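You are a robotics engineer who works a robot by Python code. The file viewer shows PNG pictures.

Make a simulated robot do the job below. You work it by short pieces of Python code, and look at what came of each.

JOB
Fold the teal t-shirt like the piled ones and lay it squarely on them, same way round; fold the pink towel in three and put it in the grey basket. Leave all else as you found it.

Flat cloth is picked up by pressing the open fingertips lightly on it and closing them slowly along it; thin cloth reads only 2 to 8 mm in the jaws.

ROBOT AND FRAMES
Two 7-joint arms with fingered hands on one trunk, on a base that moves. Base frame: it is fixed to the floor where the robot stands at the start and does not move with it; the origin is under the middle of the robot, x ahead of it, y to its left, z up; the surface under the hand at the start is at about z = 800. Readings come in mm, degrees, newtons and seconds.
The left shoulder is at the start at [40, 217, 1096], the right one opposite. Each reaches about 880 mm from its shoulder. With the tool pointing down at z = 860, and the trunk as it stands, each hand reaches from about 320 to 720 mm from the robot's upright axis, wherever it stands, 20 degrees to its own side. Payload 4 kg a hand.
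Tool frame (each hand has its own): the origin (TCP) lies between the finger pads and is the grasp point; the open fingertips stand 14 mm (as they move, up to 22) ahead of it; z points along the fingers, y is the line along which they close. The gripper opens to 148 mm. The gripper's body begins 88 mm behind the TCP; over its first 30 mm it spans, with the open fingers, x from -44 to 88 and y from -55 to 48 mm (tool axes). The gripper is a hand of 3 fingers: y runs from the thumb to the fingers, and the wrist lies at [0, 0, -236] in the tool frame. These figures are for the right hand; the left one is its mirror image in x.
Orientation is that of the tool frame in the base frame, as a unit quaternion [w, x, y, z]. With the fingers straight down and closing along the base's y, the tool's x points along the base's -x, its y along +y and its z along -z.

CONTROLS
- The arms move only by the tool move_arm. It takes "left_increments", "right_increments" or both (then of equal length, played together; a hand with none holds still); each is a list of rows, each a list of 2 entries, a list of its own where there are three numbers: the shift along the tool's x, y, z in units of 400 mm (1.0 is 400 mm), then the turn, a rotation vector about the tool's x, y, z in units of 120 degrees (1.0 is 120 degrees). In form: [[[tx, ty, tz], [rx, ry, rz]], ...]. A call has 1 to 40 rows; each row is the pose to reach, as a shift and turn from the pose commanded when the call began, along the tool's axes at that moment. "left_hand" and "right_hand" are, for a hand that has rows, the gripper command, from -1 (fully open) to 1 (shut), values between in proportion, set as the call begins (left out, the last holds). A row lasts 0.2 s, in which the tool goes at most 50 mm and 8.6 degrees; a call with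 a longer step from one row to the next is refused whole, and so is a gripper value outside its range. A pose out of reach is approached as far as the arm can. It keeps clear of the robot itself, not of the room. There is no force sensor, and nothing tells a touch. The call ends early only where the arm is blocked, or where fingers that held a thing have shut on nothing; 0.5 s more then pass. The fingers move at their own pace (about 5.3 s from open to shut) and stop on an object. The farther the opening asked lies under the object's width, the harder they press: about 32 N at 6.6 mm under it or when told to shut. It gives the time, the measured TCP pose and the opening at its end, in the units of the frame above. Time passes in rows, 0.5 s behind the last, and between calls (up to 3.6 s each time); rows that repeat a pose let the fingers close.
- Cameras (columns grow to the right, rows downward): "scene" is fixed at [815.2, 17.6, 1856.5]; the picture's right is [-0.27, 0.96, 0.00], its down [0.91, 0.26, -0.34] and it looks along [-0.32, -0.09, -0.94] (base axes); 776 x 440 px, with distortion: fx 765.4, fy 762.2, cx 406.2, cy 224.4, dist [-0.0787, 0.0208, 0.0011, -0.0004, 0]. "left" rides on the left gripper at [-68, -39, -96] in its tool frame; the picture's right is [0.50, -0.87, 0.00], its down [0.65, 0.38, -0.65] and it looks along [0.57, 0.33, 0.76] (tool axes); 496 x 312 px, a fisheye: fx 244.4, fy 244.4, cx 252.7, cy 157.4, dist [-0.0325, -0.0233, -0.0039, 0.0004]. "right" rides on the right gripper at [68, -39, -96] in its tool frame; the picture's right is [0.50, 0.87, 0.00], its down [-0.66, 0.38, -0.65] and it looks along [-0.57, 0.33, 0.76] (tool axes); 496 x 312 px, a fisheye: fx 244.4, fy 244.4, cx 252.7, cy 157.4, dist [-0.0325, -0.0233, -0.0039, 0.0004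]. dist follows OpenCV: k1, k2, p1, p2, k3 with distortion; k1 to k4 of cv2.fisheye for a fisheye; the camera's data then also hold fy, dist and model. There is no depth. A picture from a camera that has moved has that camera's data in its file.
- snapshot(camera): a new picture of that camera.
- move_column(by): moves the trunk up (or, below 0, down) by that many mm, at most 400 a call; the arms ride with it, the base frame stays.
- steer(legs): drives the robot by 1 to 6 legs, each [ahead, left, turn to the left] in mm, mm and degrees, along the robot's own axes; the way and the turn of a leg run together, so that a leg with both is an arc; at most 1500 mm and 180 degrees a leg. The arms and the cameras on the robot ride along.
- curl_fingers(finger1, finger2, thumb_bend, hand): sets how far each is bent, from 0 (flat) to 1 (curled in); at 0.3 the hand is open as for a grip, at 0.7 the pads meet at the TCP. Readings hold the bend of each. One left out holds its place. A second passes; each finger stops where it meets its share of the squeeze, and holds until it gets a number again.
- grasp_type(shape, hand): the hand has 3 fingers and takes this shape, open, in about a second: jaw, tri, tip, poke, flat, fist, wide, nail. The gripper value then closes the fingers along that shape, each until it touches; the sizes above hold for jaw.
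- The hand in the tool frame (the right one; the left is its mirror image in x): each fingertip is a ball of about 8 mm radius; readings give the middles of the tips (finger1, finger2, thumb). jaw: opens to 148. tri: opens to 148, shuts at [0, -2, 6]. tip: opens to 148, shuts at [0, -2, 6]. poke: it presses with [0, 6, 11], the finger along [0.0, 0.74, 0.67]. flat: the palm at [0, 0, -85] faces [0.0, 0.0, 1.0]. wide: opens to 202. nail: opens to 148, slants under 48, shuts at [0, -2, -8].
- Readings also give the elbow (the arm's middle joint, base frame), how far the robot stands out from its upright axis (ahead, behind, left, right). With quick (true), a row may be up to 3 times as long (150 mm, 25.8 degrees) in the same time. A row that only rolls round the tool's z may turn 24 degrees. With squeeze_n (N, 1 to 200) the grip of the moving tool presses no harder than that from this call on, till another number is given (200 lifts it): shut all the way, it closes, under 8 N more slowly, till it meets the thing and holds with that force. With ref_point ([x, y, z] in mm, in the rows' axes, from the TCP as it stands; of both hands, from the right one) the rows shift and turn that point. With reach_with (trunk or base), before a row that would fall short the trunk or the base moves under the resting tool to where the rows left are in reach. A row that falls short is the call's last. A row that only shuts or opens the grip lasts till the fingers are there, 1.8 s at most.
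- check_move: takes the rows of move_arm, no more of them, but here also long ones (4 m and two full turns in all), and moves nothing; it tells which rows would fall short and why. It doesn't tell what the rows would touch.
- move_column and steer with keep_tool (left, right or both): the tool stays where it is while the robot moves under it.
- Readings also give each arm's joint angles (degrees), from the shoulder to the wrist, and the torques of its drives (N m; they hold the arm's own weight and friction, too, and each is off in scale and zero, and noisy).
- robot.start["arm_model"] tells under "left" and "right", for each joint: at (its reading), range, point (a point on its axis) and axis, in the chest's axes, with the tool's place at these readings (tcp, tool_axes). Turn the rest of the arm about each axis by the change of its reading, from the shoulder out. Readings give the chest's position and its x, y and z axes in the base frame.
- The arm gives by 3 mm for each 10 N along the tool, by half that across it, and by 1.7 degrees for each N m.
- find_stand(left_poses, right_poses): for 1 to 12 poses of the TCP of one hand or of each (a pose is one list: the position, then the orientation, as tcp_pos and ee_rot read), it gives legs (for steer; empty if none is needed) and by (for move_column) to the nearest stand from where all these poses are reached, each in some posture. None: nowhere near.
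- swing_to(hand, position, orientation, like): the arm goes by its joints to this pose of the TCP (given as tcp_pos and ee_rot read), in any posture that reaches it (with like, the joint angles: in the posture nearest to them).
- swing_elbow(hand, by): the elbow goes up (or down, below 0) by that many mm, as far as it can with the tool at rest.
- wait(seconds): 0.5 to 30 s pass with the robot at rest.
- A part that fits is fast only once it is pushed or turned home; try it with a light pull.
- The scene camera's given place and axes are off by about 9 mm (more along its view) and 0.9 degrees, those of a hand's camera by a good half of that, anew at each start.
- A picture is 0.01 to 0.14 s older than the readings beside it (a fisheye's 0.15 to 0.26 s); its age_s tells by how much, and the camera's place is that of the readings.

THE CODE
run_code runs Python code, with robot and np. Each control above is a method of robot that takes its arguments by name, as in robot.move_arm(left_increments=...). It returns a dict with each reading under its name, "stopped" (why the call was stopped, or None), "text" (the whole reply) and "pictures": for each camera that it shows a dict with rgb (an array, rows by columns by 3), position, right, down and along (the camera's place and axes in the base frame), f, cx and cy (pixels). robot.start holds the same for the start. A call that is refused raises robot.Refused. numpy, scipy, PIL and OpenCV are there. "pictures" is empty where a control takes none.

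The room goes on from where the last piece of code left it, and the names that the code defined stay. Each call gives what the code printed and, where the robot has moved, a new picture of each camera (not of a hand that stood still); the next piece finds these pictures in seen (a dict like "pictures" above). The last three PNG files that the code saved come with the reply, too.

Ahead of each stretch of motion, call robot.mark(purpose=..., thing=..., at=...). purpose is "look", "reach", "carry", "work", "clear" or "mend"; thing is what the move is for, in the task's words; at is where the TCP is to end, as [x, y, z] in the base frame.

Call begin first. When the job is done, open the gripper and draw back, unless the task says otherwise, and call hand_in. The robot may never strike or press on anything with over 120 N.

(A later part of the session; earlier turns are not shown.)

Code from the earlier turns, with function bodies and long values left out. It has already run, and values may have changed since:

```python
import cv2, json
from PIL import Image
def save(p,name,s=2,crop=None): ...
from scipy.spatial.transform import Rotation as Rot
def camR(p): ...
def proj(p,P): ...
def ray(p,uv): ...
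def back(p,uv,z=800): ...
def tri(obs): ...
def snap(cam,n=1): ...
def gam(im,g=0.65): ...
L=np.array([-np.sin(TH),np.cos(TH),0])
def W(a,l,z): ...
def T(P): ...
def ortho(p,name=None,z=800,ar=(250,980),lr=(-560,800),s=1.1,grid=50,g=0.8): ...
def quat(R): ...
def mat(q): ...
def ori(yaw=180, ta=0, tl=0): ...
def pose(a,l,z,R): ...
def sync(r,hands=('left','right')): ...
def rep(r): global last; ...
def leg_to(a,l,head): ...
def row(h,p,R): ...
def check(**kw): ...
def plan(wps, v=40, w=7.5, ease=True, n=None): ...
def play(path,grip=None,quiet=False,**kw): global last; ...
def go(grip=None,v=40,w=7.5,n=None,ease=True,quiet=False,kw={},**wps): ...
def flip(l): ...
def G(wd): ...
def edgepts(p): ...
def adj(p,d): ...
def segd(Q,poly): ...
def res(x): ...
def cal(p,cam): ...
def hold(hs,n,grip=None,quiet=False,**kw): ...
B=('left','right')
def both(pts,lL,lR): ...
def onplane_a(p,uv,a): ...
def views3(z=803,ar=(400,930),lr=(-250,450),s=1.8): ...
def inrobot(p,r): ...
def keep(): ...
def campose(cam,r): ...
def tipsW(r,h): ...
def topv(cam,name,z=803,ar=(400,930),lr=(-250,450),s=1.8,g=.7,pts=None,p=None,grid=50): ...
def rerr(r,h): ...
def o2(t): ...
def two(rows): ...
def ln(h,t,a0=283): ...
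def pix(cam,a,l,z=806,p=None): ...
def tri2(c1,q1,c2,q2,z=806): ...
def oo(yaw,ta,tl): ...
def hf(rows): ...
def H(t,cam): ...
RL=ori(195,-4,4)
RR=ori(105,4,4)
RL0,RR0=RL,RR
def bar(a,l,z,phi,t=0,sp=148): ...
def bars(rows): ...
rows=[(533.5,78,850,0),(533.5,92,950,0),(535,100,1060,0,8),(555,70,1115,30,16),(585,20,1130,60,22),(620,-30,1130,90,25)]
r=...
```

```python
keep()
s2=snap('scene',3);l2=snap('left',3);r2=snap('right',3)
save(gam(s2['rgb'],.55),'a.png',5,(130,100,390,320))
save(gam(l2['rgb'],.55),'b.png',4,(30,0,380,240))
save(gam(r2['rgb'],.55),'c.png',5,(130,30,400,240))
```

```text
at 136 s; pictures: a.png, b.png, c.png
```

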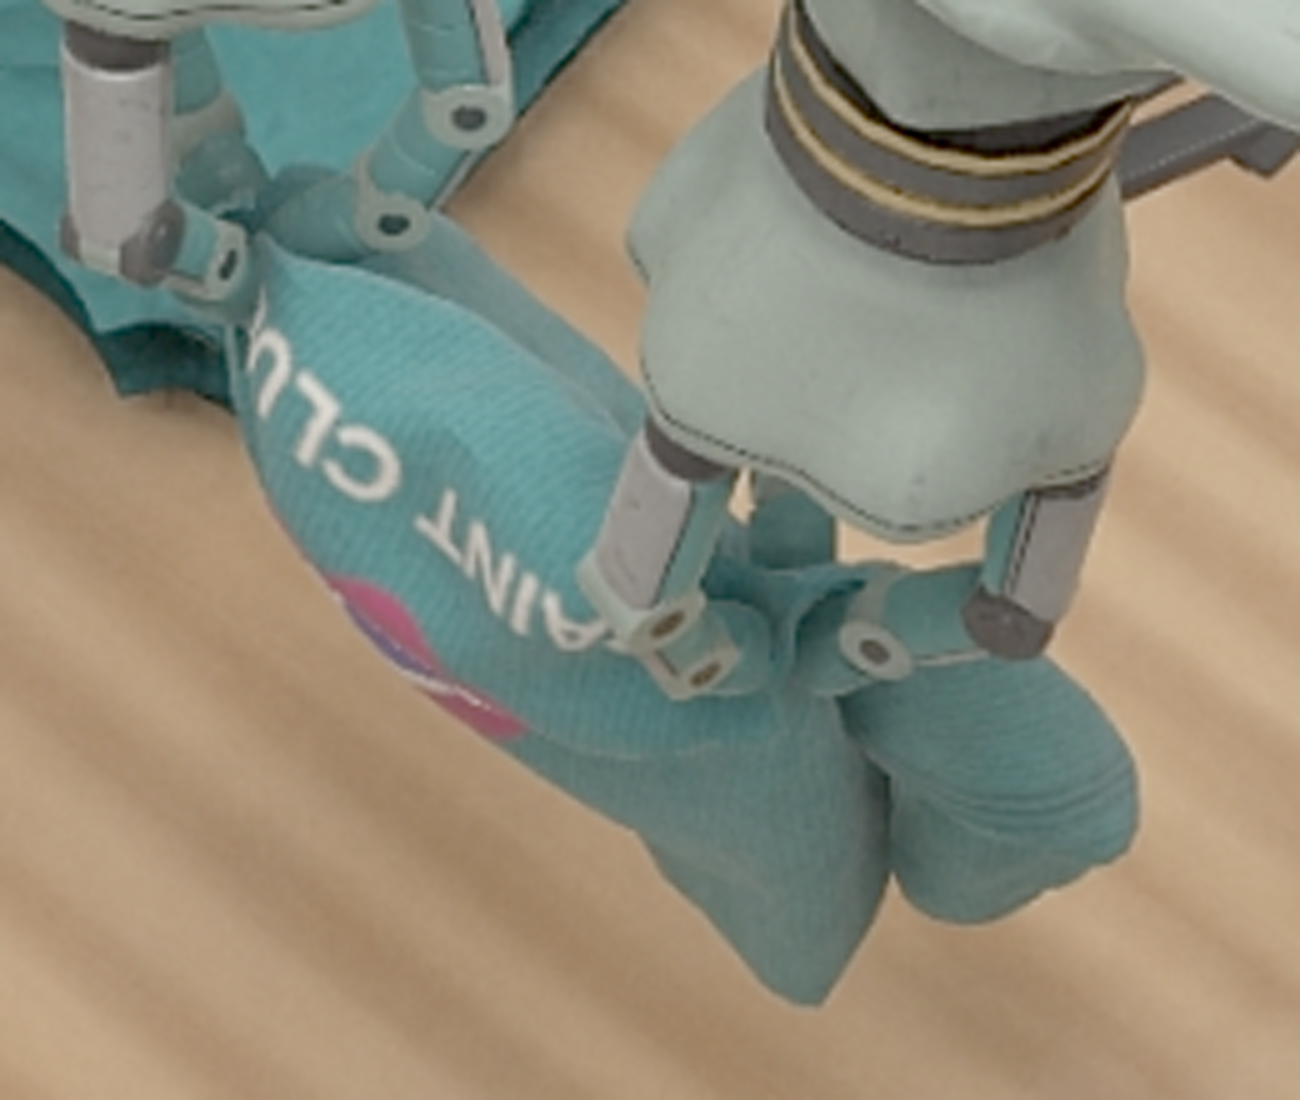

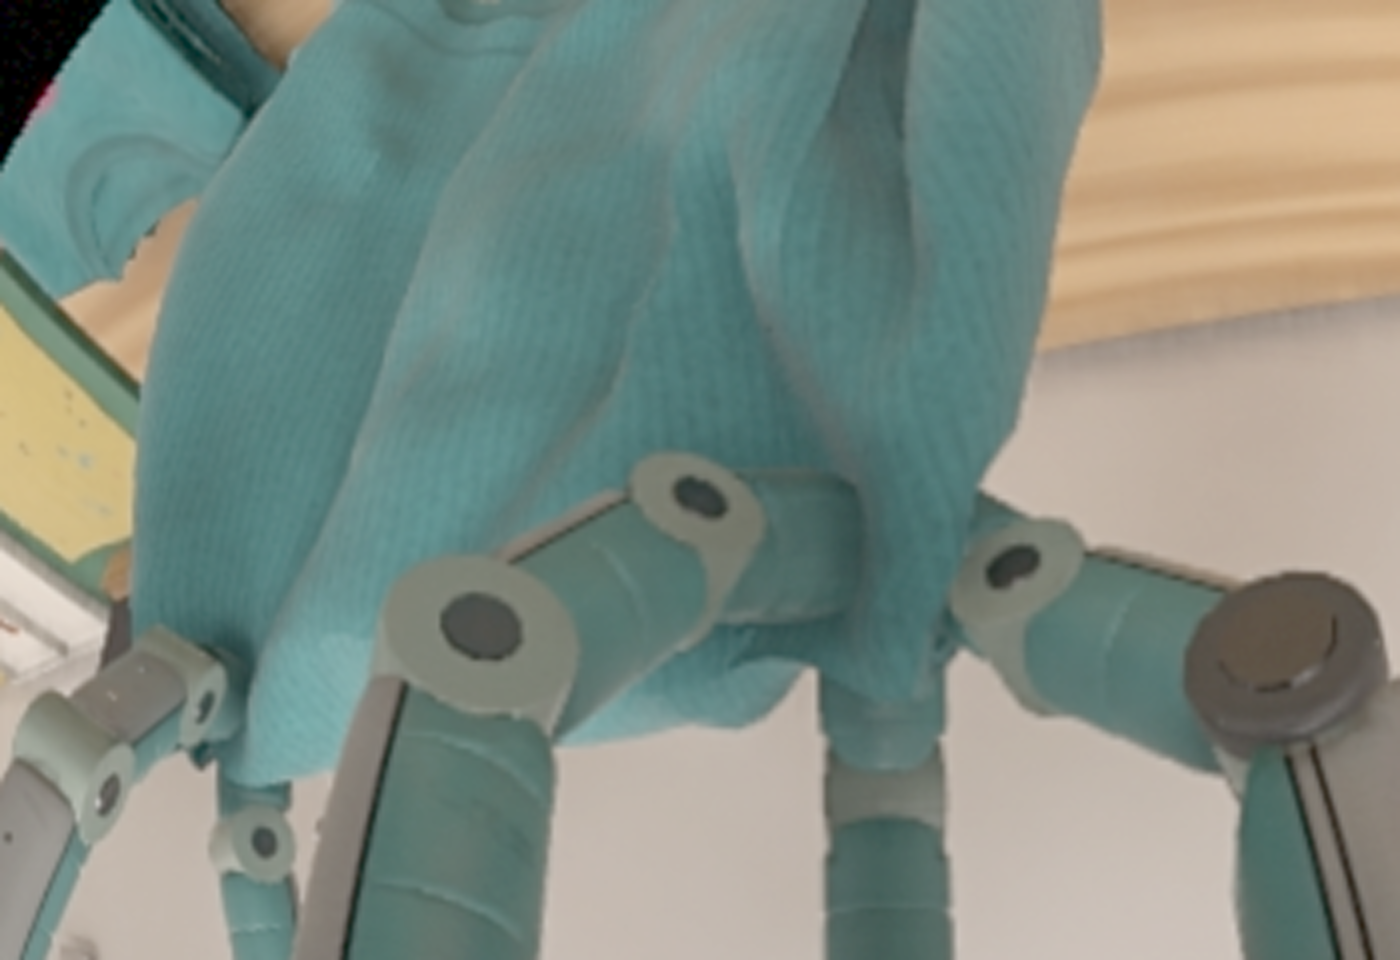

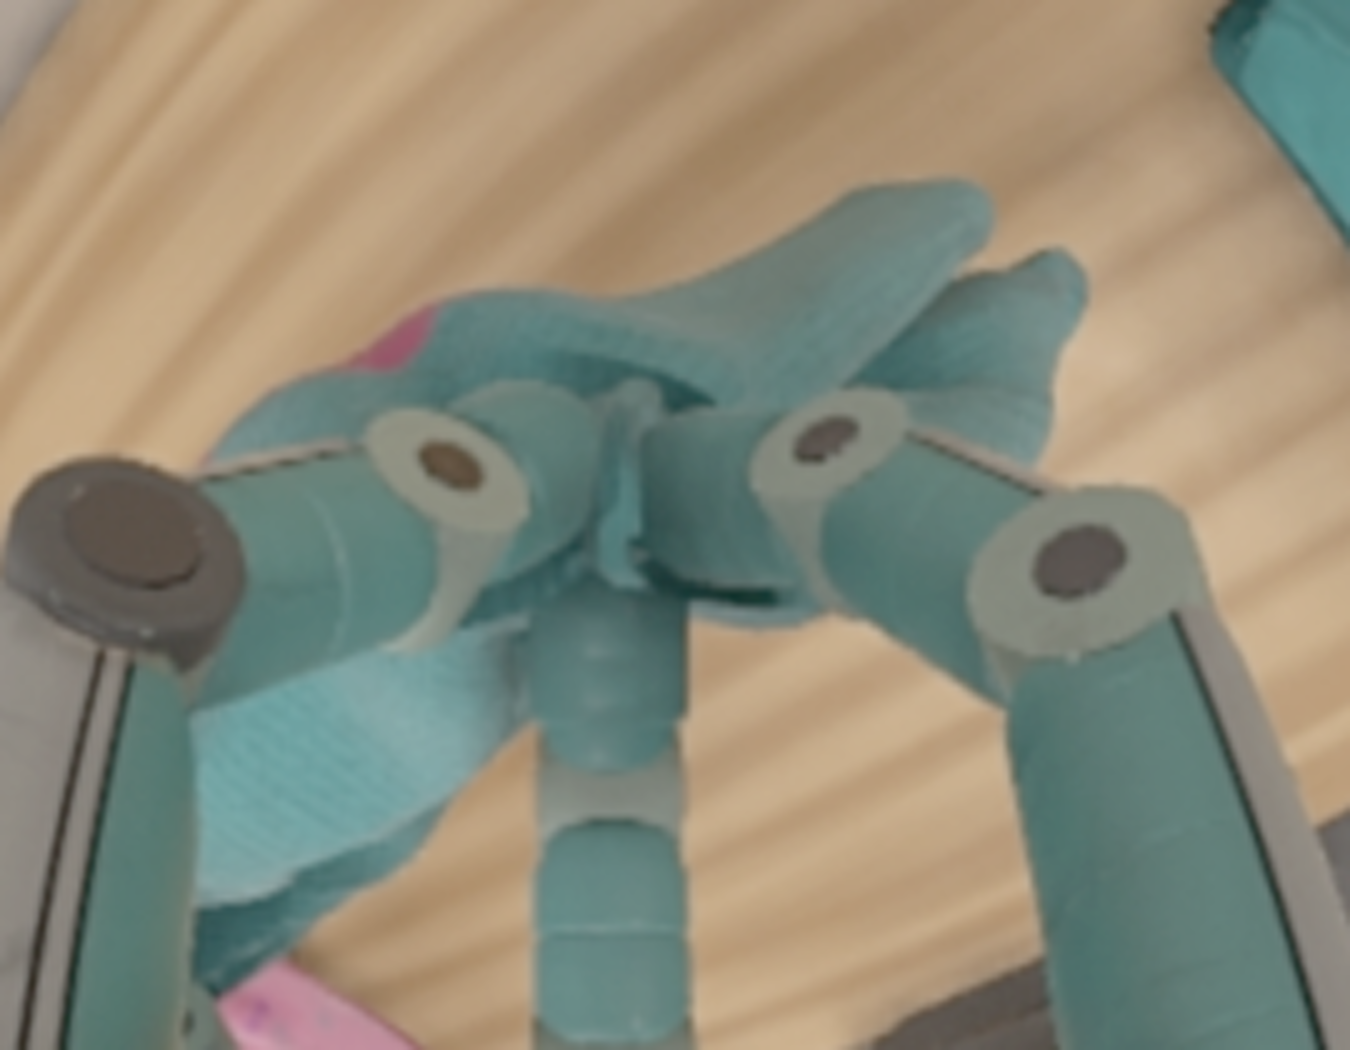

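```python
s_=cal(s2,'scene');r_=cal(r2,'right');l_=cal(l2,'left')
for z in (880,920,960): print(z,T(back(s_,[(293,301),(357,263),(325,284),(257,265)],z)).round(0).tolist())
for z in (880,920,960): print(z,T(back(r_,[(327,68),(345,82),(300,68),(340,112)],z)).round(0).tolist())
topv('left','a.png',ar=(450,750),lr=(-200,200),s=2.6,z=920,p=l2,g=.6)
```

```text
880 [[647.0, 31.0, 880.0], [559.0, 66.0, 880.0], [605.0, 50.0, 880.0], [637.0, -38.0, 880.0]]
920 [[652.0, 41.0, 920.0], [567.0, 75.0, 920.0], [612.0, 60.0, 920.0], [642.0, -24.0, 920.0]]
960 [[657.0, 52.0, 960.0], [575.0, 84.0, 960.0], [618.0, 69.0, 960.0], [647.0, -11.0, 960.0]]
880 [[607.0, -137.0, 880.0], [575.0, -146.0, 880.0], [630.0, -105.0, 880.0], [542.0, -112.0, 880.0]]
920 [[610.0, -140.0, 920.0], [582.0, -148.0, 920.0], [631.0, -112.0, 920.0], [553.0, -118.0, 920.0]]
960 [[613.0, -143.0, 960.0], [589.0, -150.0, 960.0], [632.0, -119.0, 960.0], [563.0, -124.0, 960.0]]
at 136 s; pictures: a.png
```

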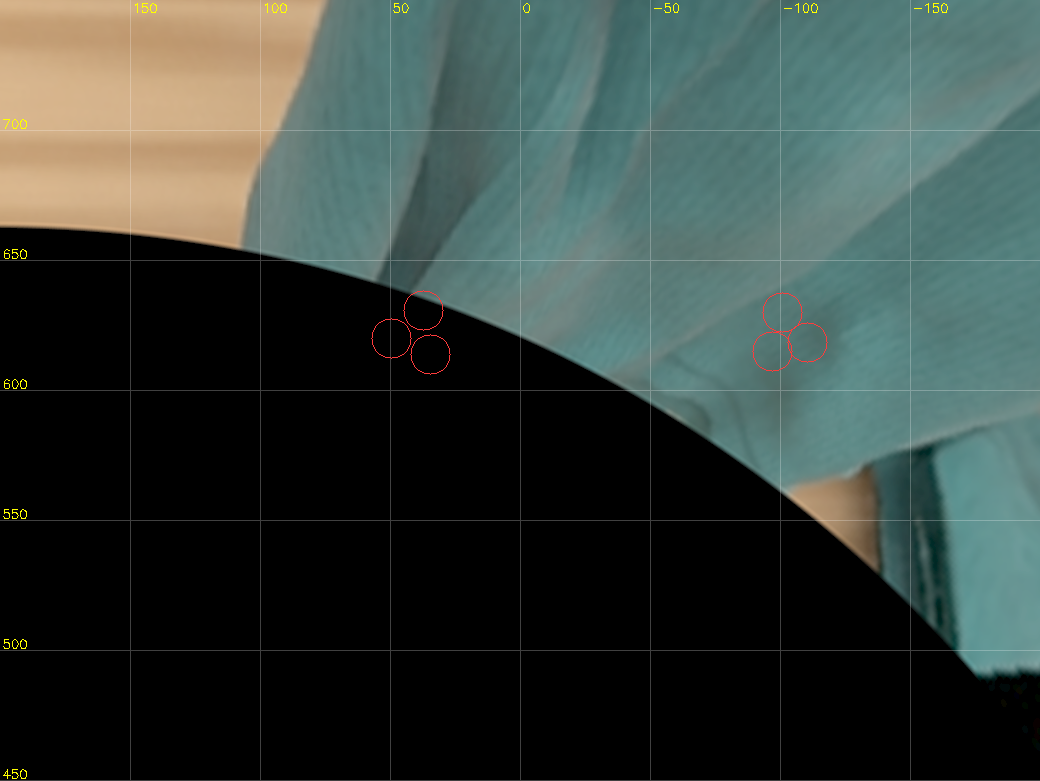

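```python
lg=leg_to(-10,-275,-19.3);print(lg)
r=robot.steer(legs=[lg]);sync(r);rep(r)
rows=[(630,-315,1115,90,25),(685,-310,1070,90,25),(670,-310,1047,90,25),(610,-310,1043,90,24),(560,-314,1028,90,22),(480,-320,955,90,22),(420,-323,900,90,25),(392,-324,885,90,25)]
check(**bars(rows));
```

```text
[-89.23080146779849, -310.1630501915051, 0.0]
t 138.3 stopped None base [-104.2, -257.5, -19.2] chest z 1094.3
  left [ 531.  -266.5 1130.8] err [0. 0. 0.] 0.0 w 4.0 bend [0.69, 0.69, 0.7] tips [[525.0, -276.0, 1124.0], [542.0, -273.0, 1129.0], [531.0, -261.0, 1126.0]]
     j [115.3, 13.4, -79.2, 83.5, -128.2, 121.9, 133.5] tq [18.68, -0.93, 5.62, -2.91, -0.55, -0.35, 0.08] elb [ 351.   -3. 1255.]
  right [ 531.2 -413.8 1130.1] err [0. 0. 0.] 0.0 w 9.0 bend [0.71, 0.71, 0.68] tips [[529.0, -420.0, 1124.0], [526.0, -407.0, 1127.0], [541.0, -411.0, 1130.0]]
     j [121.5, 31.6, -89.3, 92.7, -115.8, 112.3, 9.8] tq [23.31, -2.5, 7.0, -4.92, -0.39, -0.34, -0.32] elb [ 307. -658. 1266.]
every row is in reach
left fingertips at the last pose, as now bent (base frame): [[279.0, -371.0, 879.0], [296.0, -374.0, 883.0], [290.0, -360.0, 879.0]]
right fingertips at the last pose, as now bent (base frame): [[235.0, -511.0, 878.0], [237.0, -496.0, 881.0], [250.0, -506.0, 884.0]]
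at 139 s; pictures: scene, right, left
```

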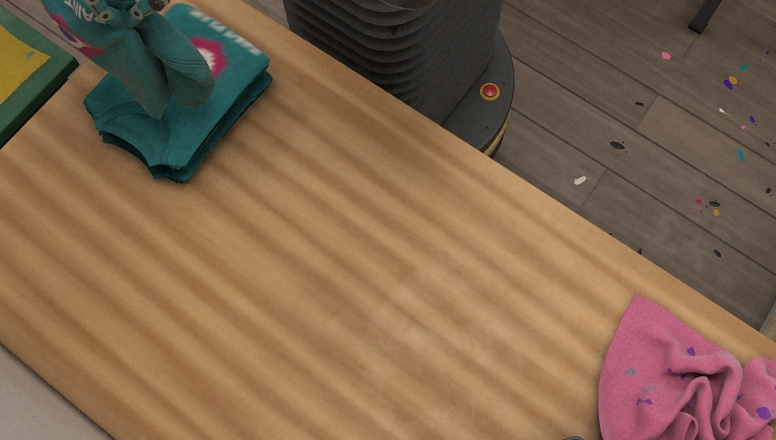

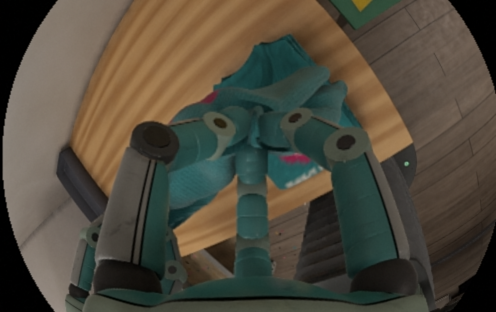

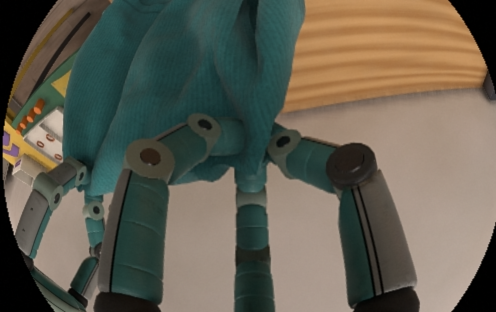

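```python
keep()
s3=snap('scene',3)
save(gam(s3['rgb'],.5),'a.png',6,(30,0,280,190))
sh=W(-88.6,-309.8,0)
sA=cal(s2,'scene');sA['position']=sA['position']+sh;sB=cal(s3,'scene')
for u1,u2 in (((293,301),(158,118)),((325,284),(188,108)),((357,263),(214,84))):
    X,e=tri([(sA,u1),(sB,u2)]);print(T(X).round(0),e)
```

```text
[ 561. -270.  913.] [array([ 1.1, -0.9]), array([-1. ,  0.6])]
[ 520. -256.  897.] [array([-0.1,  0. ]), array([ 0.1, -0.1])]
[ 480. -232.  931.] [array([ 0.1, -0.2]), array([-0.1,  0. ])]
at 140 s; pictures: a.png
```

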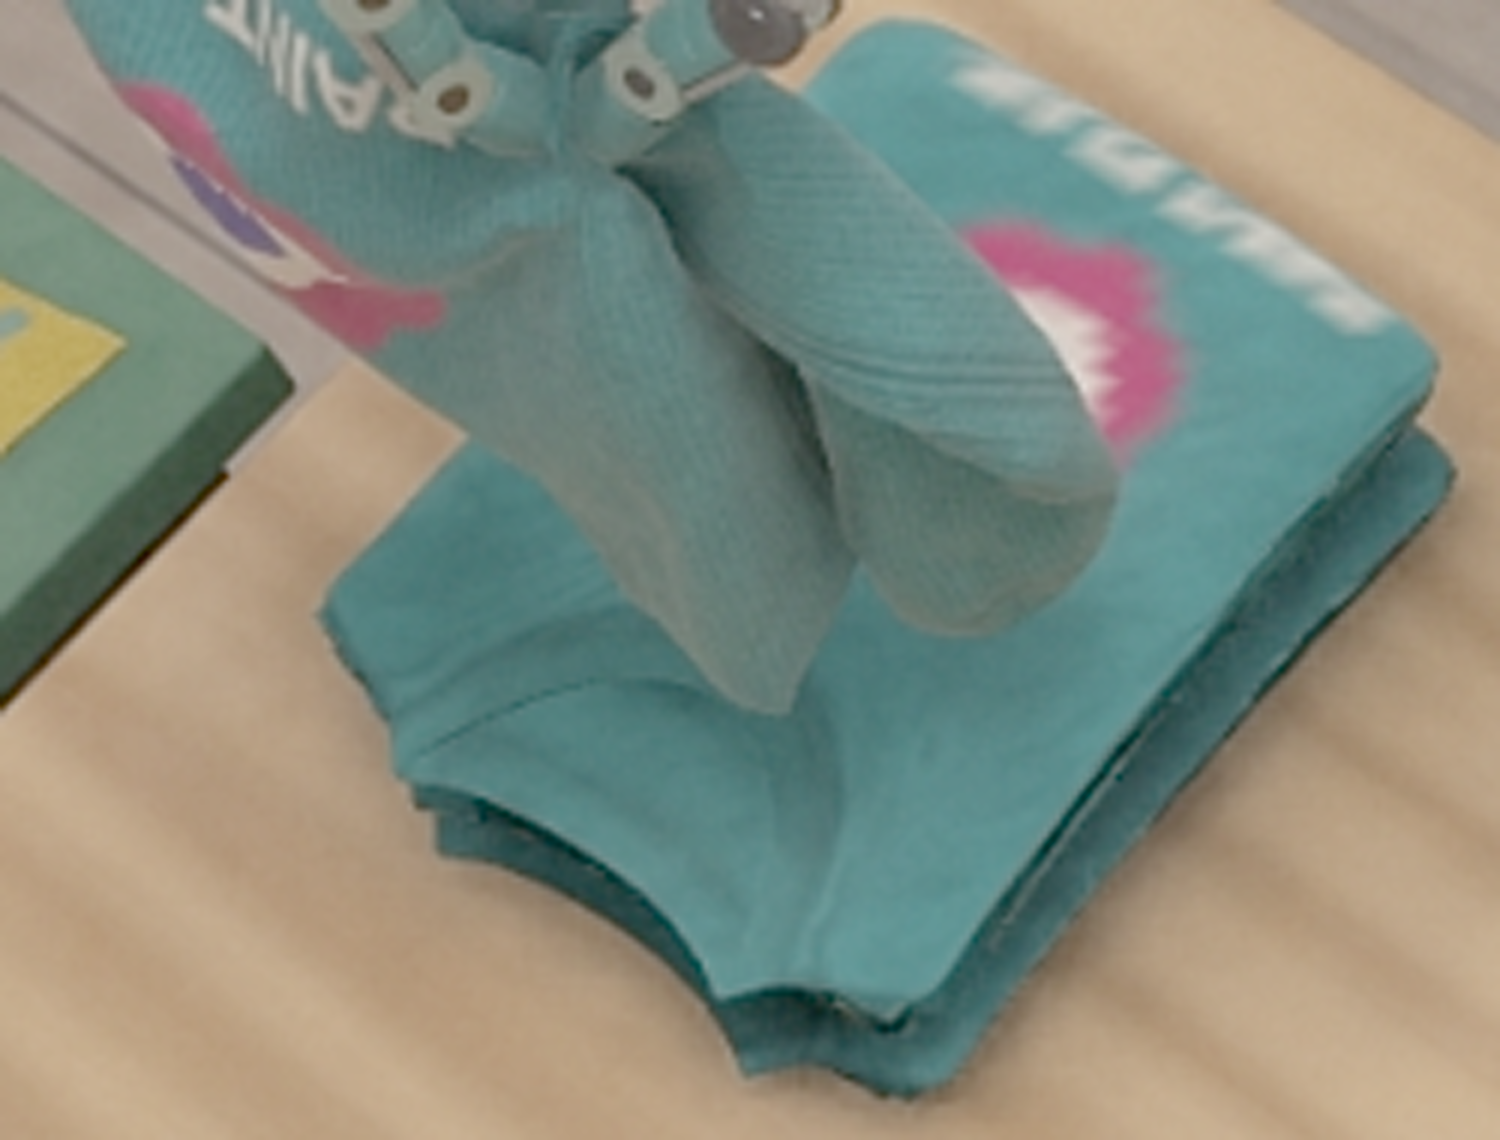

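```python
rows=[(630,-318,1125,90,25),(692,-311,1090,90,25),(685,-311,1060,90,25),(615,-311,1056,90,24),(558,-314,1035,90,22),(480,-320,965,90,22),(425,-323,912,90,25)]
r=check(**bars(rows))
if r['text'].startswith('every'): r=go(**bars(rows),v=[25,20,14,16,18,20,16])
```

```text
every row is in reach
left fingertips at the last pose, as now bent (base frame): [[310.0, -381.0, 906.0], [328.0, -384.0, 910.0], [322.0, -370.0, 906.0]]
right fingertips at the last pose, as now bent (base frame): [[266.0, -521.0, 905.0], [268.0, -506.0, 908.0], [282.0, -516.0, 911.0]]
t 146.7 stopped None base [-104.2, -257.5, -19.2] chest z 1095.2
  left [ 425.2 -247.9  911.8] err [ 0.2  1.1 -0.2] 0.3 w 4.2 bend [0.69, 0.69, 0.7] tips [[419.0, -257.0, 905.0], [436.0, -254.0, 910.0], [426.0, -242.0, 907.0]]
     j [91.8, 21.1, -84.1, 125.4, -145.5, 117.1, 167.3] tq [16.85, -1.36, 6.28, -1.7, -0.42, -0.26, 0.07] elb [ 378.   44. 1110.]
  right [ 425.1 -396.3  912. ] err [0.1 0.7 0. ] 0.4 w 9.0 bend [0.71, 0.71, 0.68] tips [[423.0, -403.0, 906.0], [420.0, -389.0, 909.0], [435.0, -393.0, 911.0]]
     j [99.5, 37.6, -93.0, 132.9, -135.8, 102.7, 48.5] tq [20.95, -0.86, 6.44, -1.77, -0.44, -0.07, -0.2] elb [ 332. -691. 1145.]
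at 147 s; pictures: scene, right, left
```

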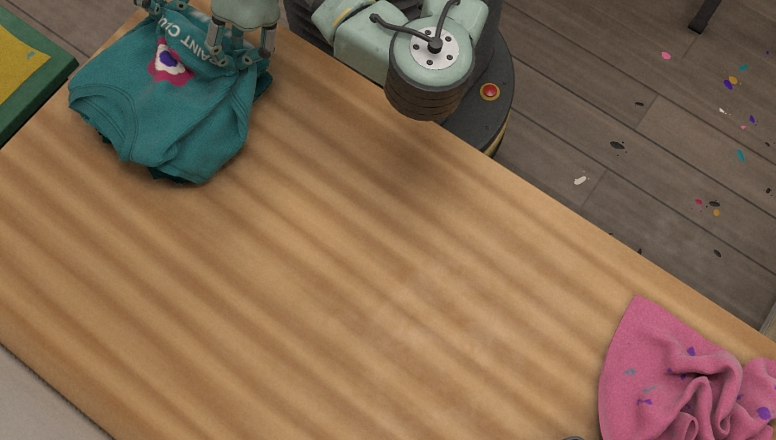

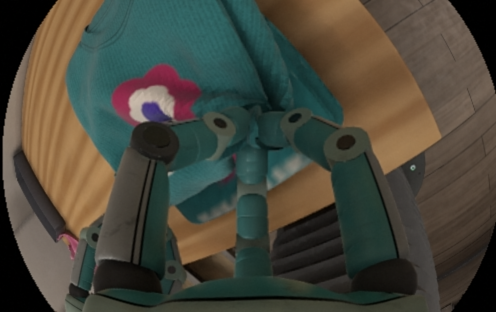

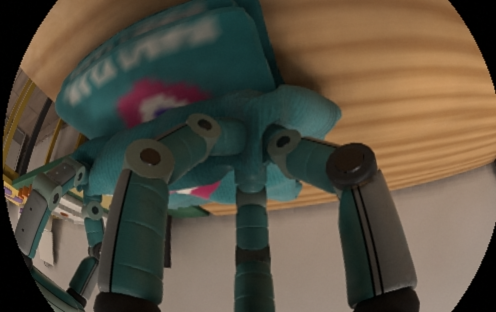

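```python
keep()
PILE=np.array([[369,-236],[369,-420],[592,-420],[611,-372],[601,-320],[609,-266],[588,-226],[369,-236]],float)
def pilev(cam,name,z=872,p=None,ar=(300,680),lr=(-520,-130),s=2.6):
    im=ortho(cal(p or seen[cam],cam),None,z=z,ar=ar,lr=lr,s=s,g=.6)
    cv2.polylines(im,[np.c_[(lr[1]-PILE[:,1])*s,(ar[1]-PILE[:,0])*s].astype(np.int32)],False,(255,255,0),1)
    Image.fromarray(im).save(name)
pilev('scene','a.png');pilev('right','b.png');pilev('left','c.png')
```

```text
at 147 s; pictures: a.png, b.png, c.png
```

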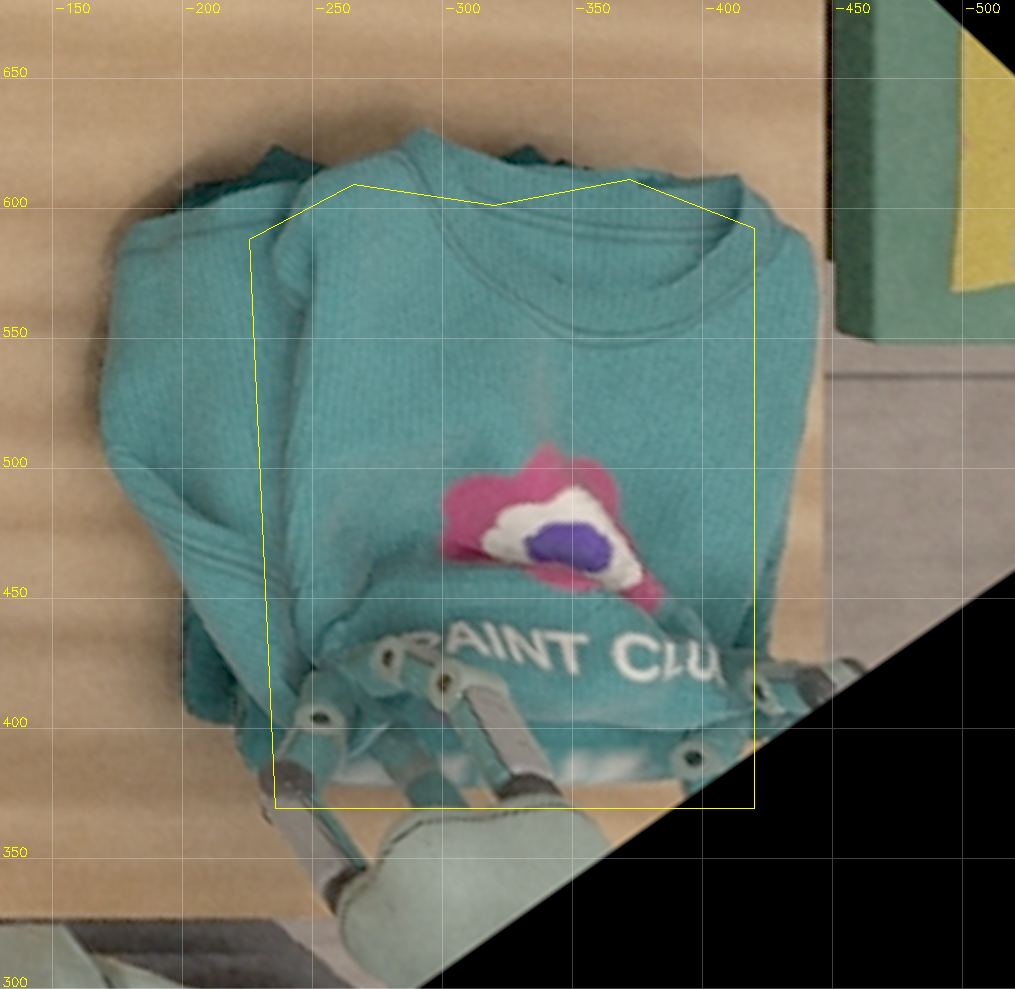

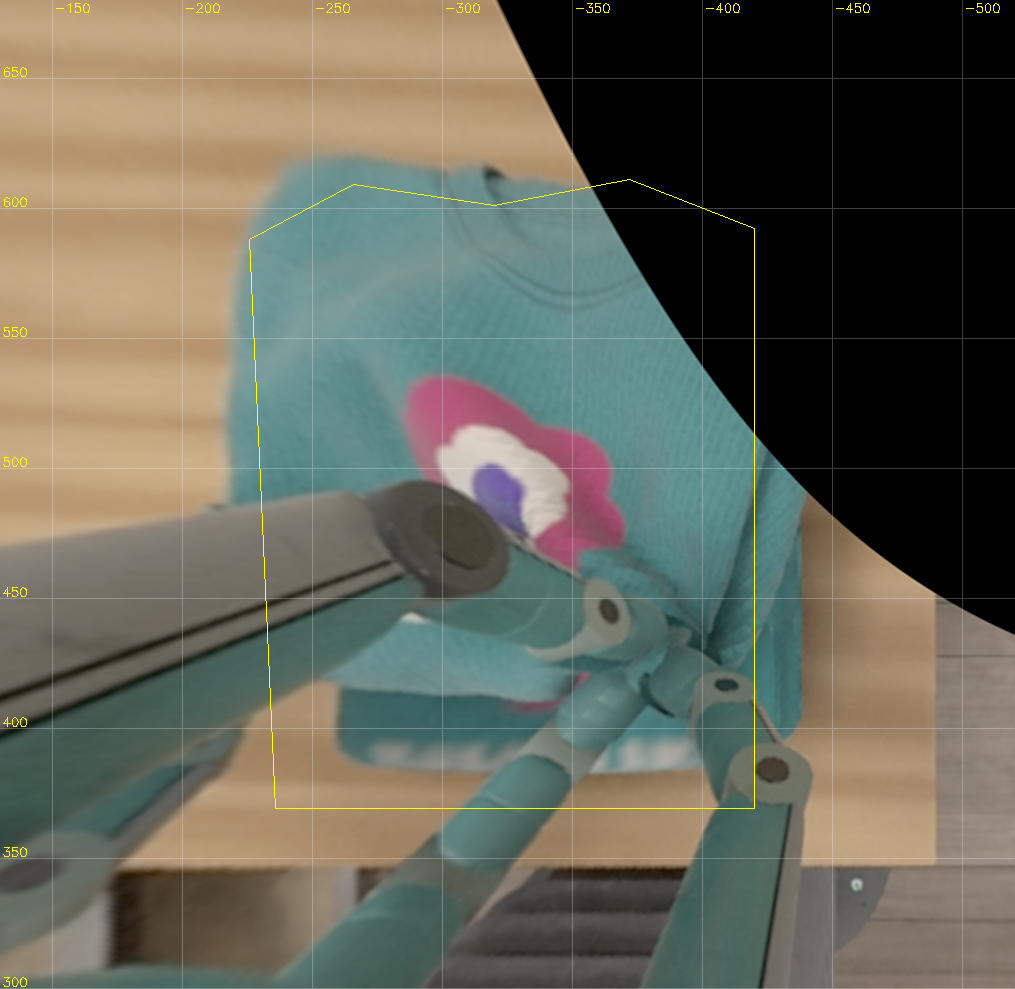

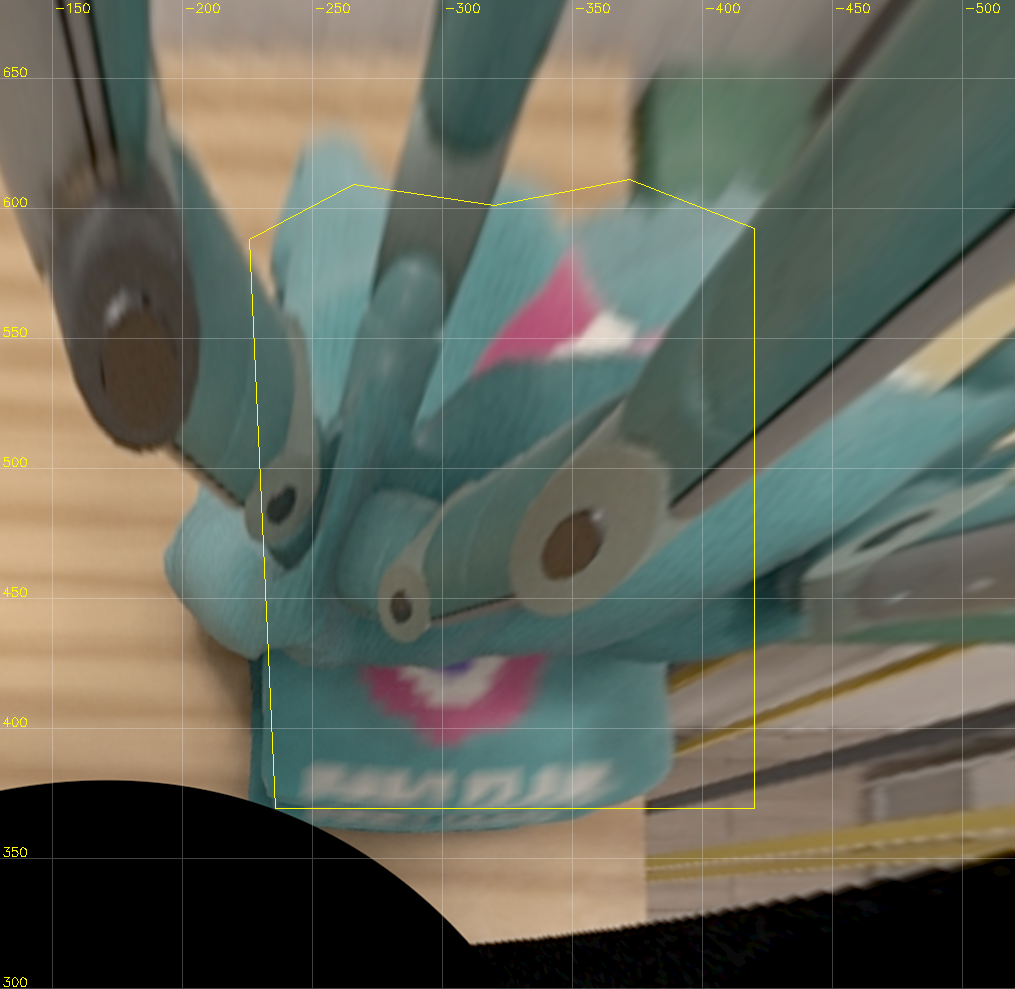

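```python
RL0=ori(187,-4,4)
rows=[(403,-321,893,90,27),(387,-320,880,90,29)]
r=check(**bars(rows))
if r['text'].startswith('every'): r=go(**bars(rows),v=[12,9],ease=False)
```

```text
every row is in reach
left fingertips at the last pose, as now bent (base frame): [[275.0, -364.0, 873.0], [292.0, -370.0, 879.0], [288.0, -355.0, 875.0]]
right fingertips at the last pose, as now bent (base frame): [[232.0, -506.0, 873.0], [233.0, -491.0, 876.0], [247.0, -501.0, 879.0]]
t 148.3 stopped None base [-104.1, -257.5, -19.2] chest z 1095.3
  left [ 388. -245.  882.] err [1. 1. 2.] 0.3 w 4.2 bend [0.69, 0.69, 0.7] tips [[382.0, -253.0, 875.0], [398.0, -253.0, 881.0], [390.0, -239.0, 877.0]]
     j [90.9, 19.6, -90.7, 136.1, -154.5, 118.5, 171.1] tq [13.67, -1.27, 3.62, -0.11, 0.74, -0.02, 0.09] elb [ 380.   35. 1101.]
  right [ 388.5 -392.7  883. ] err [1.5 1.3 3. ] 0.5 w 9.4 bend [0.7, 0.7, 0.68] tips [[387.0, -399.0, 876.0], [383.0, -386.0, 880.0], [398.0, -390.0, 883.0]]
     j [96.4, 35.9, -97.2, 144.0, -149.2, 106.5, 60.2] tq [14.8, -1.1, 2.76, 0.18, 1.25, 0.17, -0.2] elb [ 340. -682. 1127.]
at 149 s; pictures: scene, right, left
```

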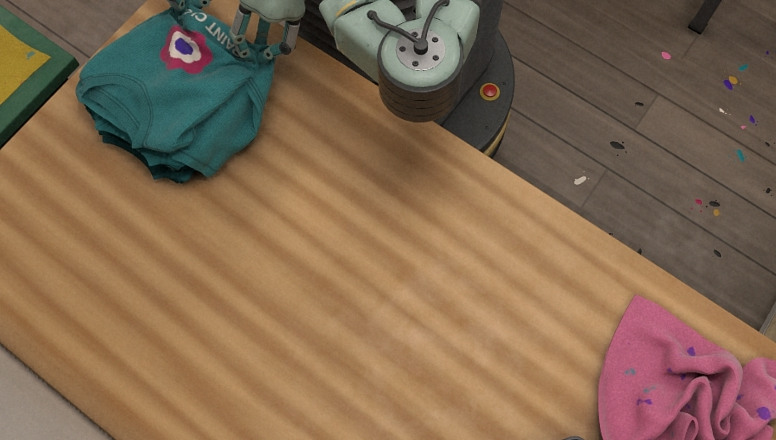

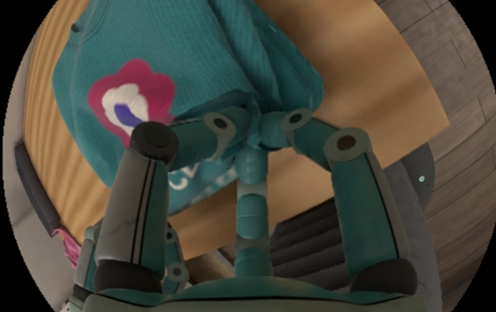

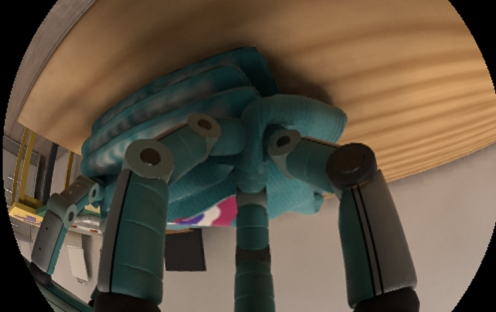

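```python
keep()
pilev('scene','a.png',z=878);pilev('right','b.png',z=878)
```

```text
at 149 s; pictures: a.png, b.png
```

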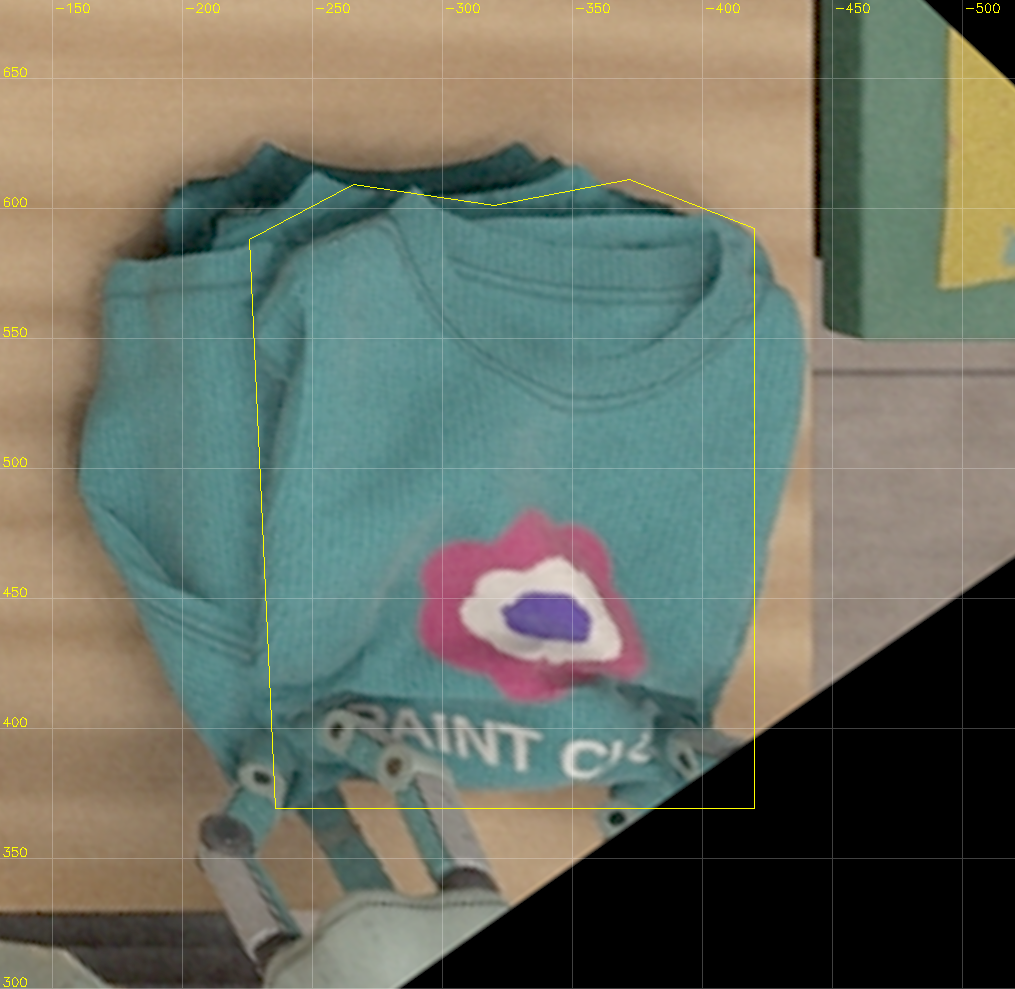

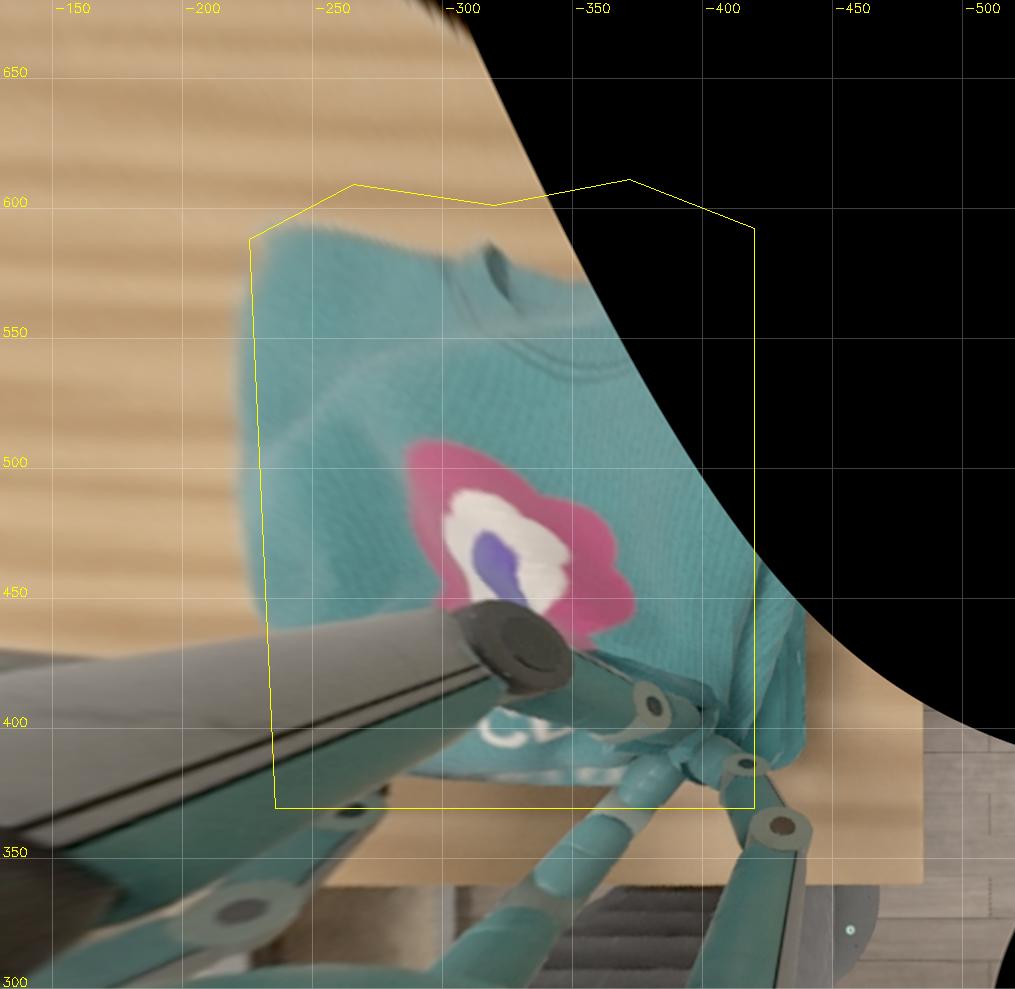

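```python
robot.mark(purpose='clear',thing='teal t-shirt',at=W(385,-246,940).tolist())
r=go(**bars([(385,-320,891,90,27)]),grip=G(34),n=6,ease=False,quiet=True)
b=bar(378,-320,925,90,20,156)
w_=dict(left=[b[0],(450,-170,965,ori(245,5,-12)),(520,-120,945,ori(225,0,-25))],right=[b[1],(440,-385,975,ori(195,10,5)),(520,-365,985,ori(190,0,10))])
r=check(**w_)
if r['text'].startswith('every'): r=go(**w_,v=[16,30,30])
```

```text
every row is in reach
left fingertips at the last pose, as now bent (base frame): [[430.0, -274.0, 937.0], [450.0, -310.0, 949.0], [473.0, -277.0, 932.0]]
right fingertips at the last pose, as now bent (base frame): [[356.0, -534.0, 975.0], [362.0, -491.0, 982.0], [396.0, -519.0, 980.0]]
t 155.3 stopped None base [-104.2, -257.5, -19.2] chest z 1095.2
  left [ 520.6 -119.4  944.8] err [ 0.6  0.6 -0.2] 0.3 w 33.1 bend [0.61, 0.61, 0.61] tips [[497.0, -116.0, 936.0], [527.0, -144.0, 949.0], [539.0, -106.0, 932.0]]
     j [89.7, 42.5, -77.2, 92.0, -104.7, 99.9, 64.1] tq [19.08, -1.52, 6.86, -1.02, 0.18, -0.17, 0.1] elb [ 315.  166. 1101.]
  right [ 521.4 -364.3  984.2] err [ 1.4  0.7 -0.8] 0.3 w 33.5 bend [0.61, 0.61, 0.61] tips [[514.0, -386.0, 974.0], [504.0, -345.0, 982.0], [547.0, -359.0, 979.0]]
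     j [103.2, 27.1, -88.3, 87.2, -108.8, 108.4, 16.5] tq [27.26, 0.08, 7.16, -2.86, 0.12, -0.08, -0.28] elb [ 358. -632. 1174.]
at 155 s; pictures: scene, right, left
```

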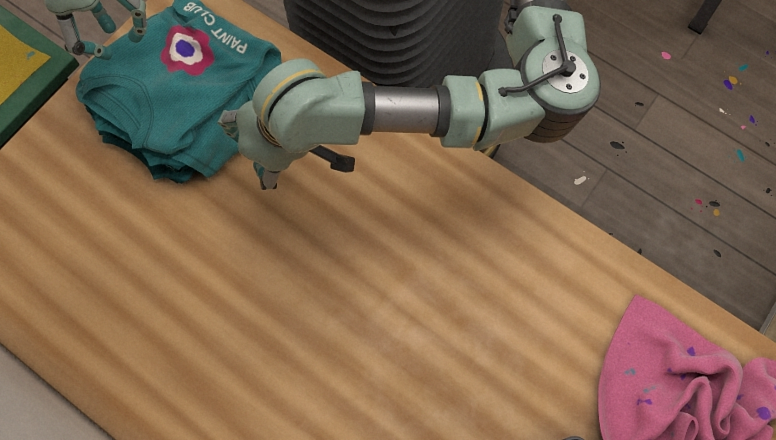

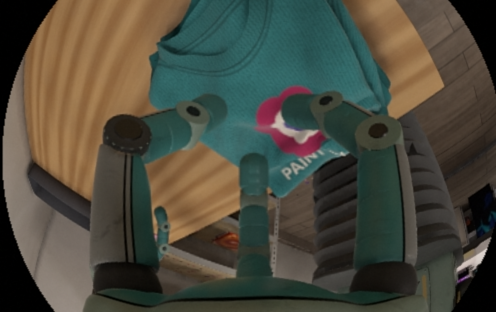

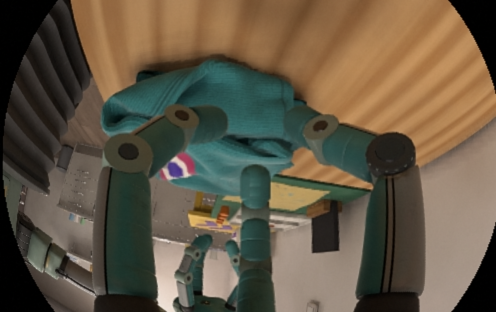

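```python
keep()
s2=snap('scene',3);l2=snap('left',3);r2=snap('right',3)
save(gam(s2['rgb'],.55),'a.png',5,(40,0,320,200))
save(gam(l2['rgb'],.55),'b.png',3)
save(gam(r2['rgb'],.55),'c.png',3)
```

```text
at 155 s; pictures: a.png, b.png, c.png
```

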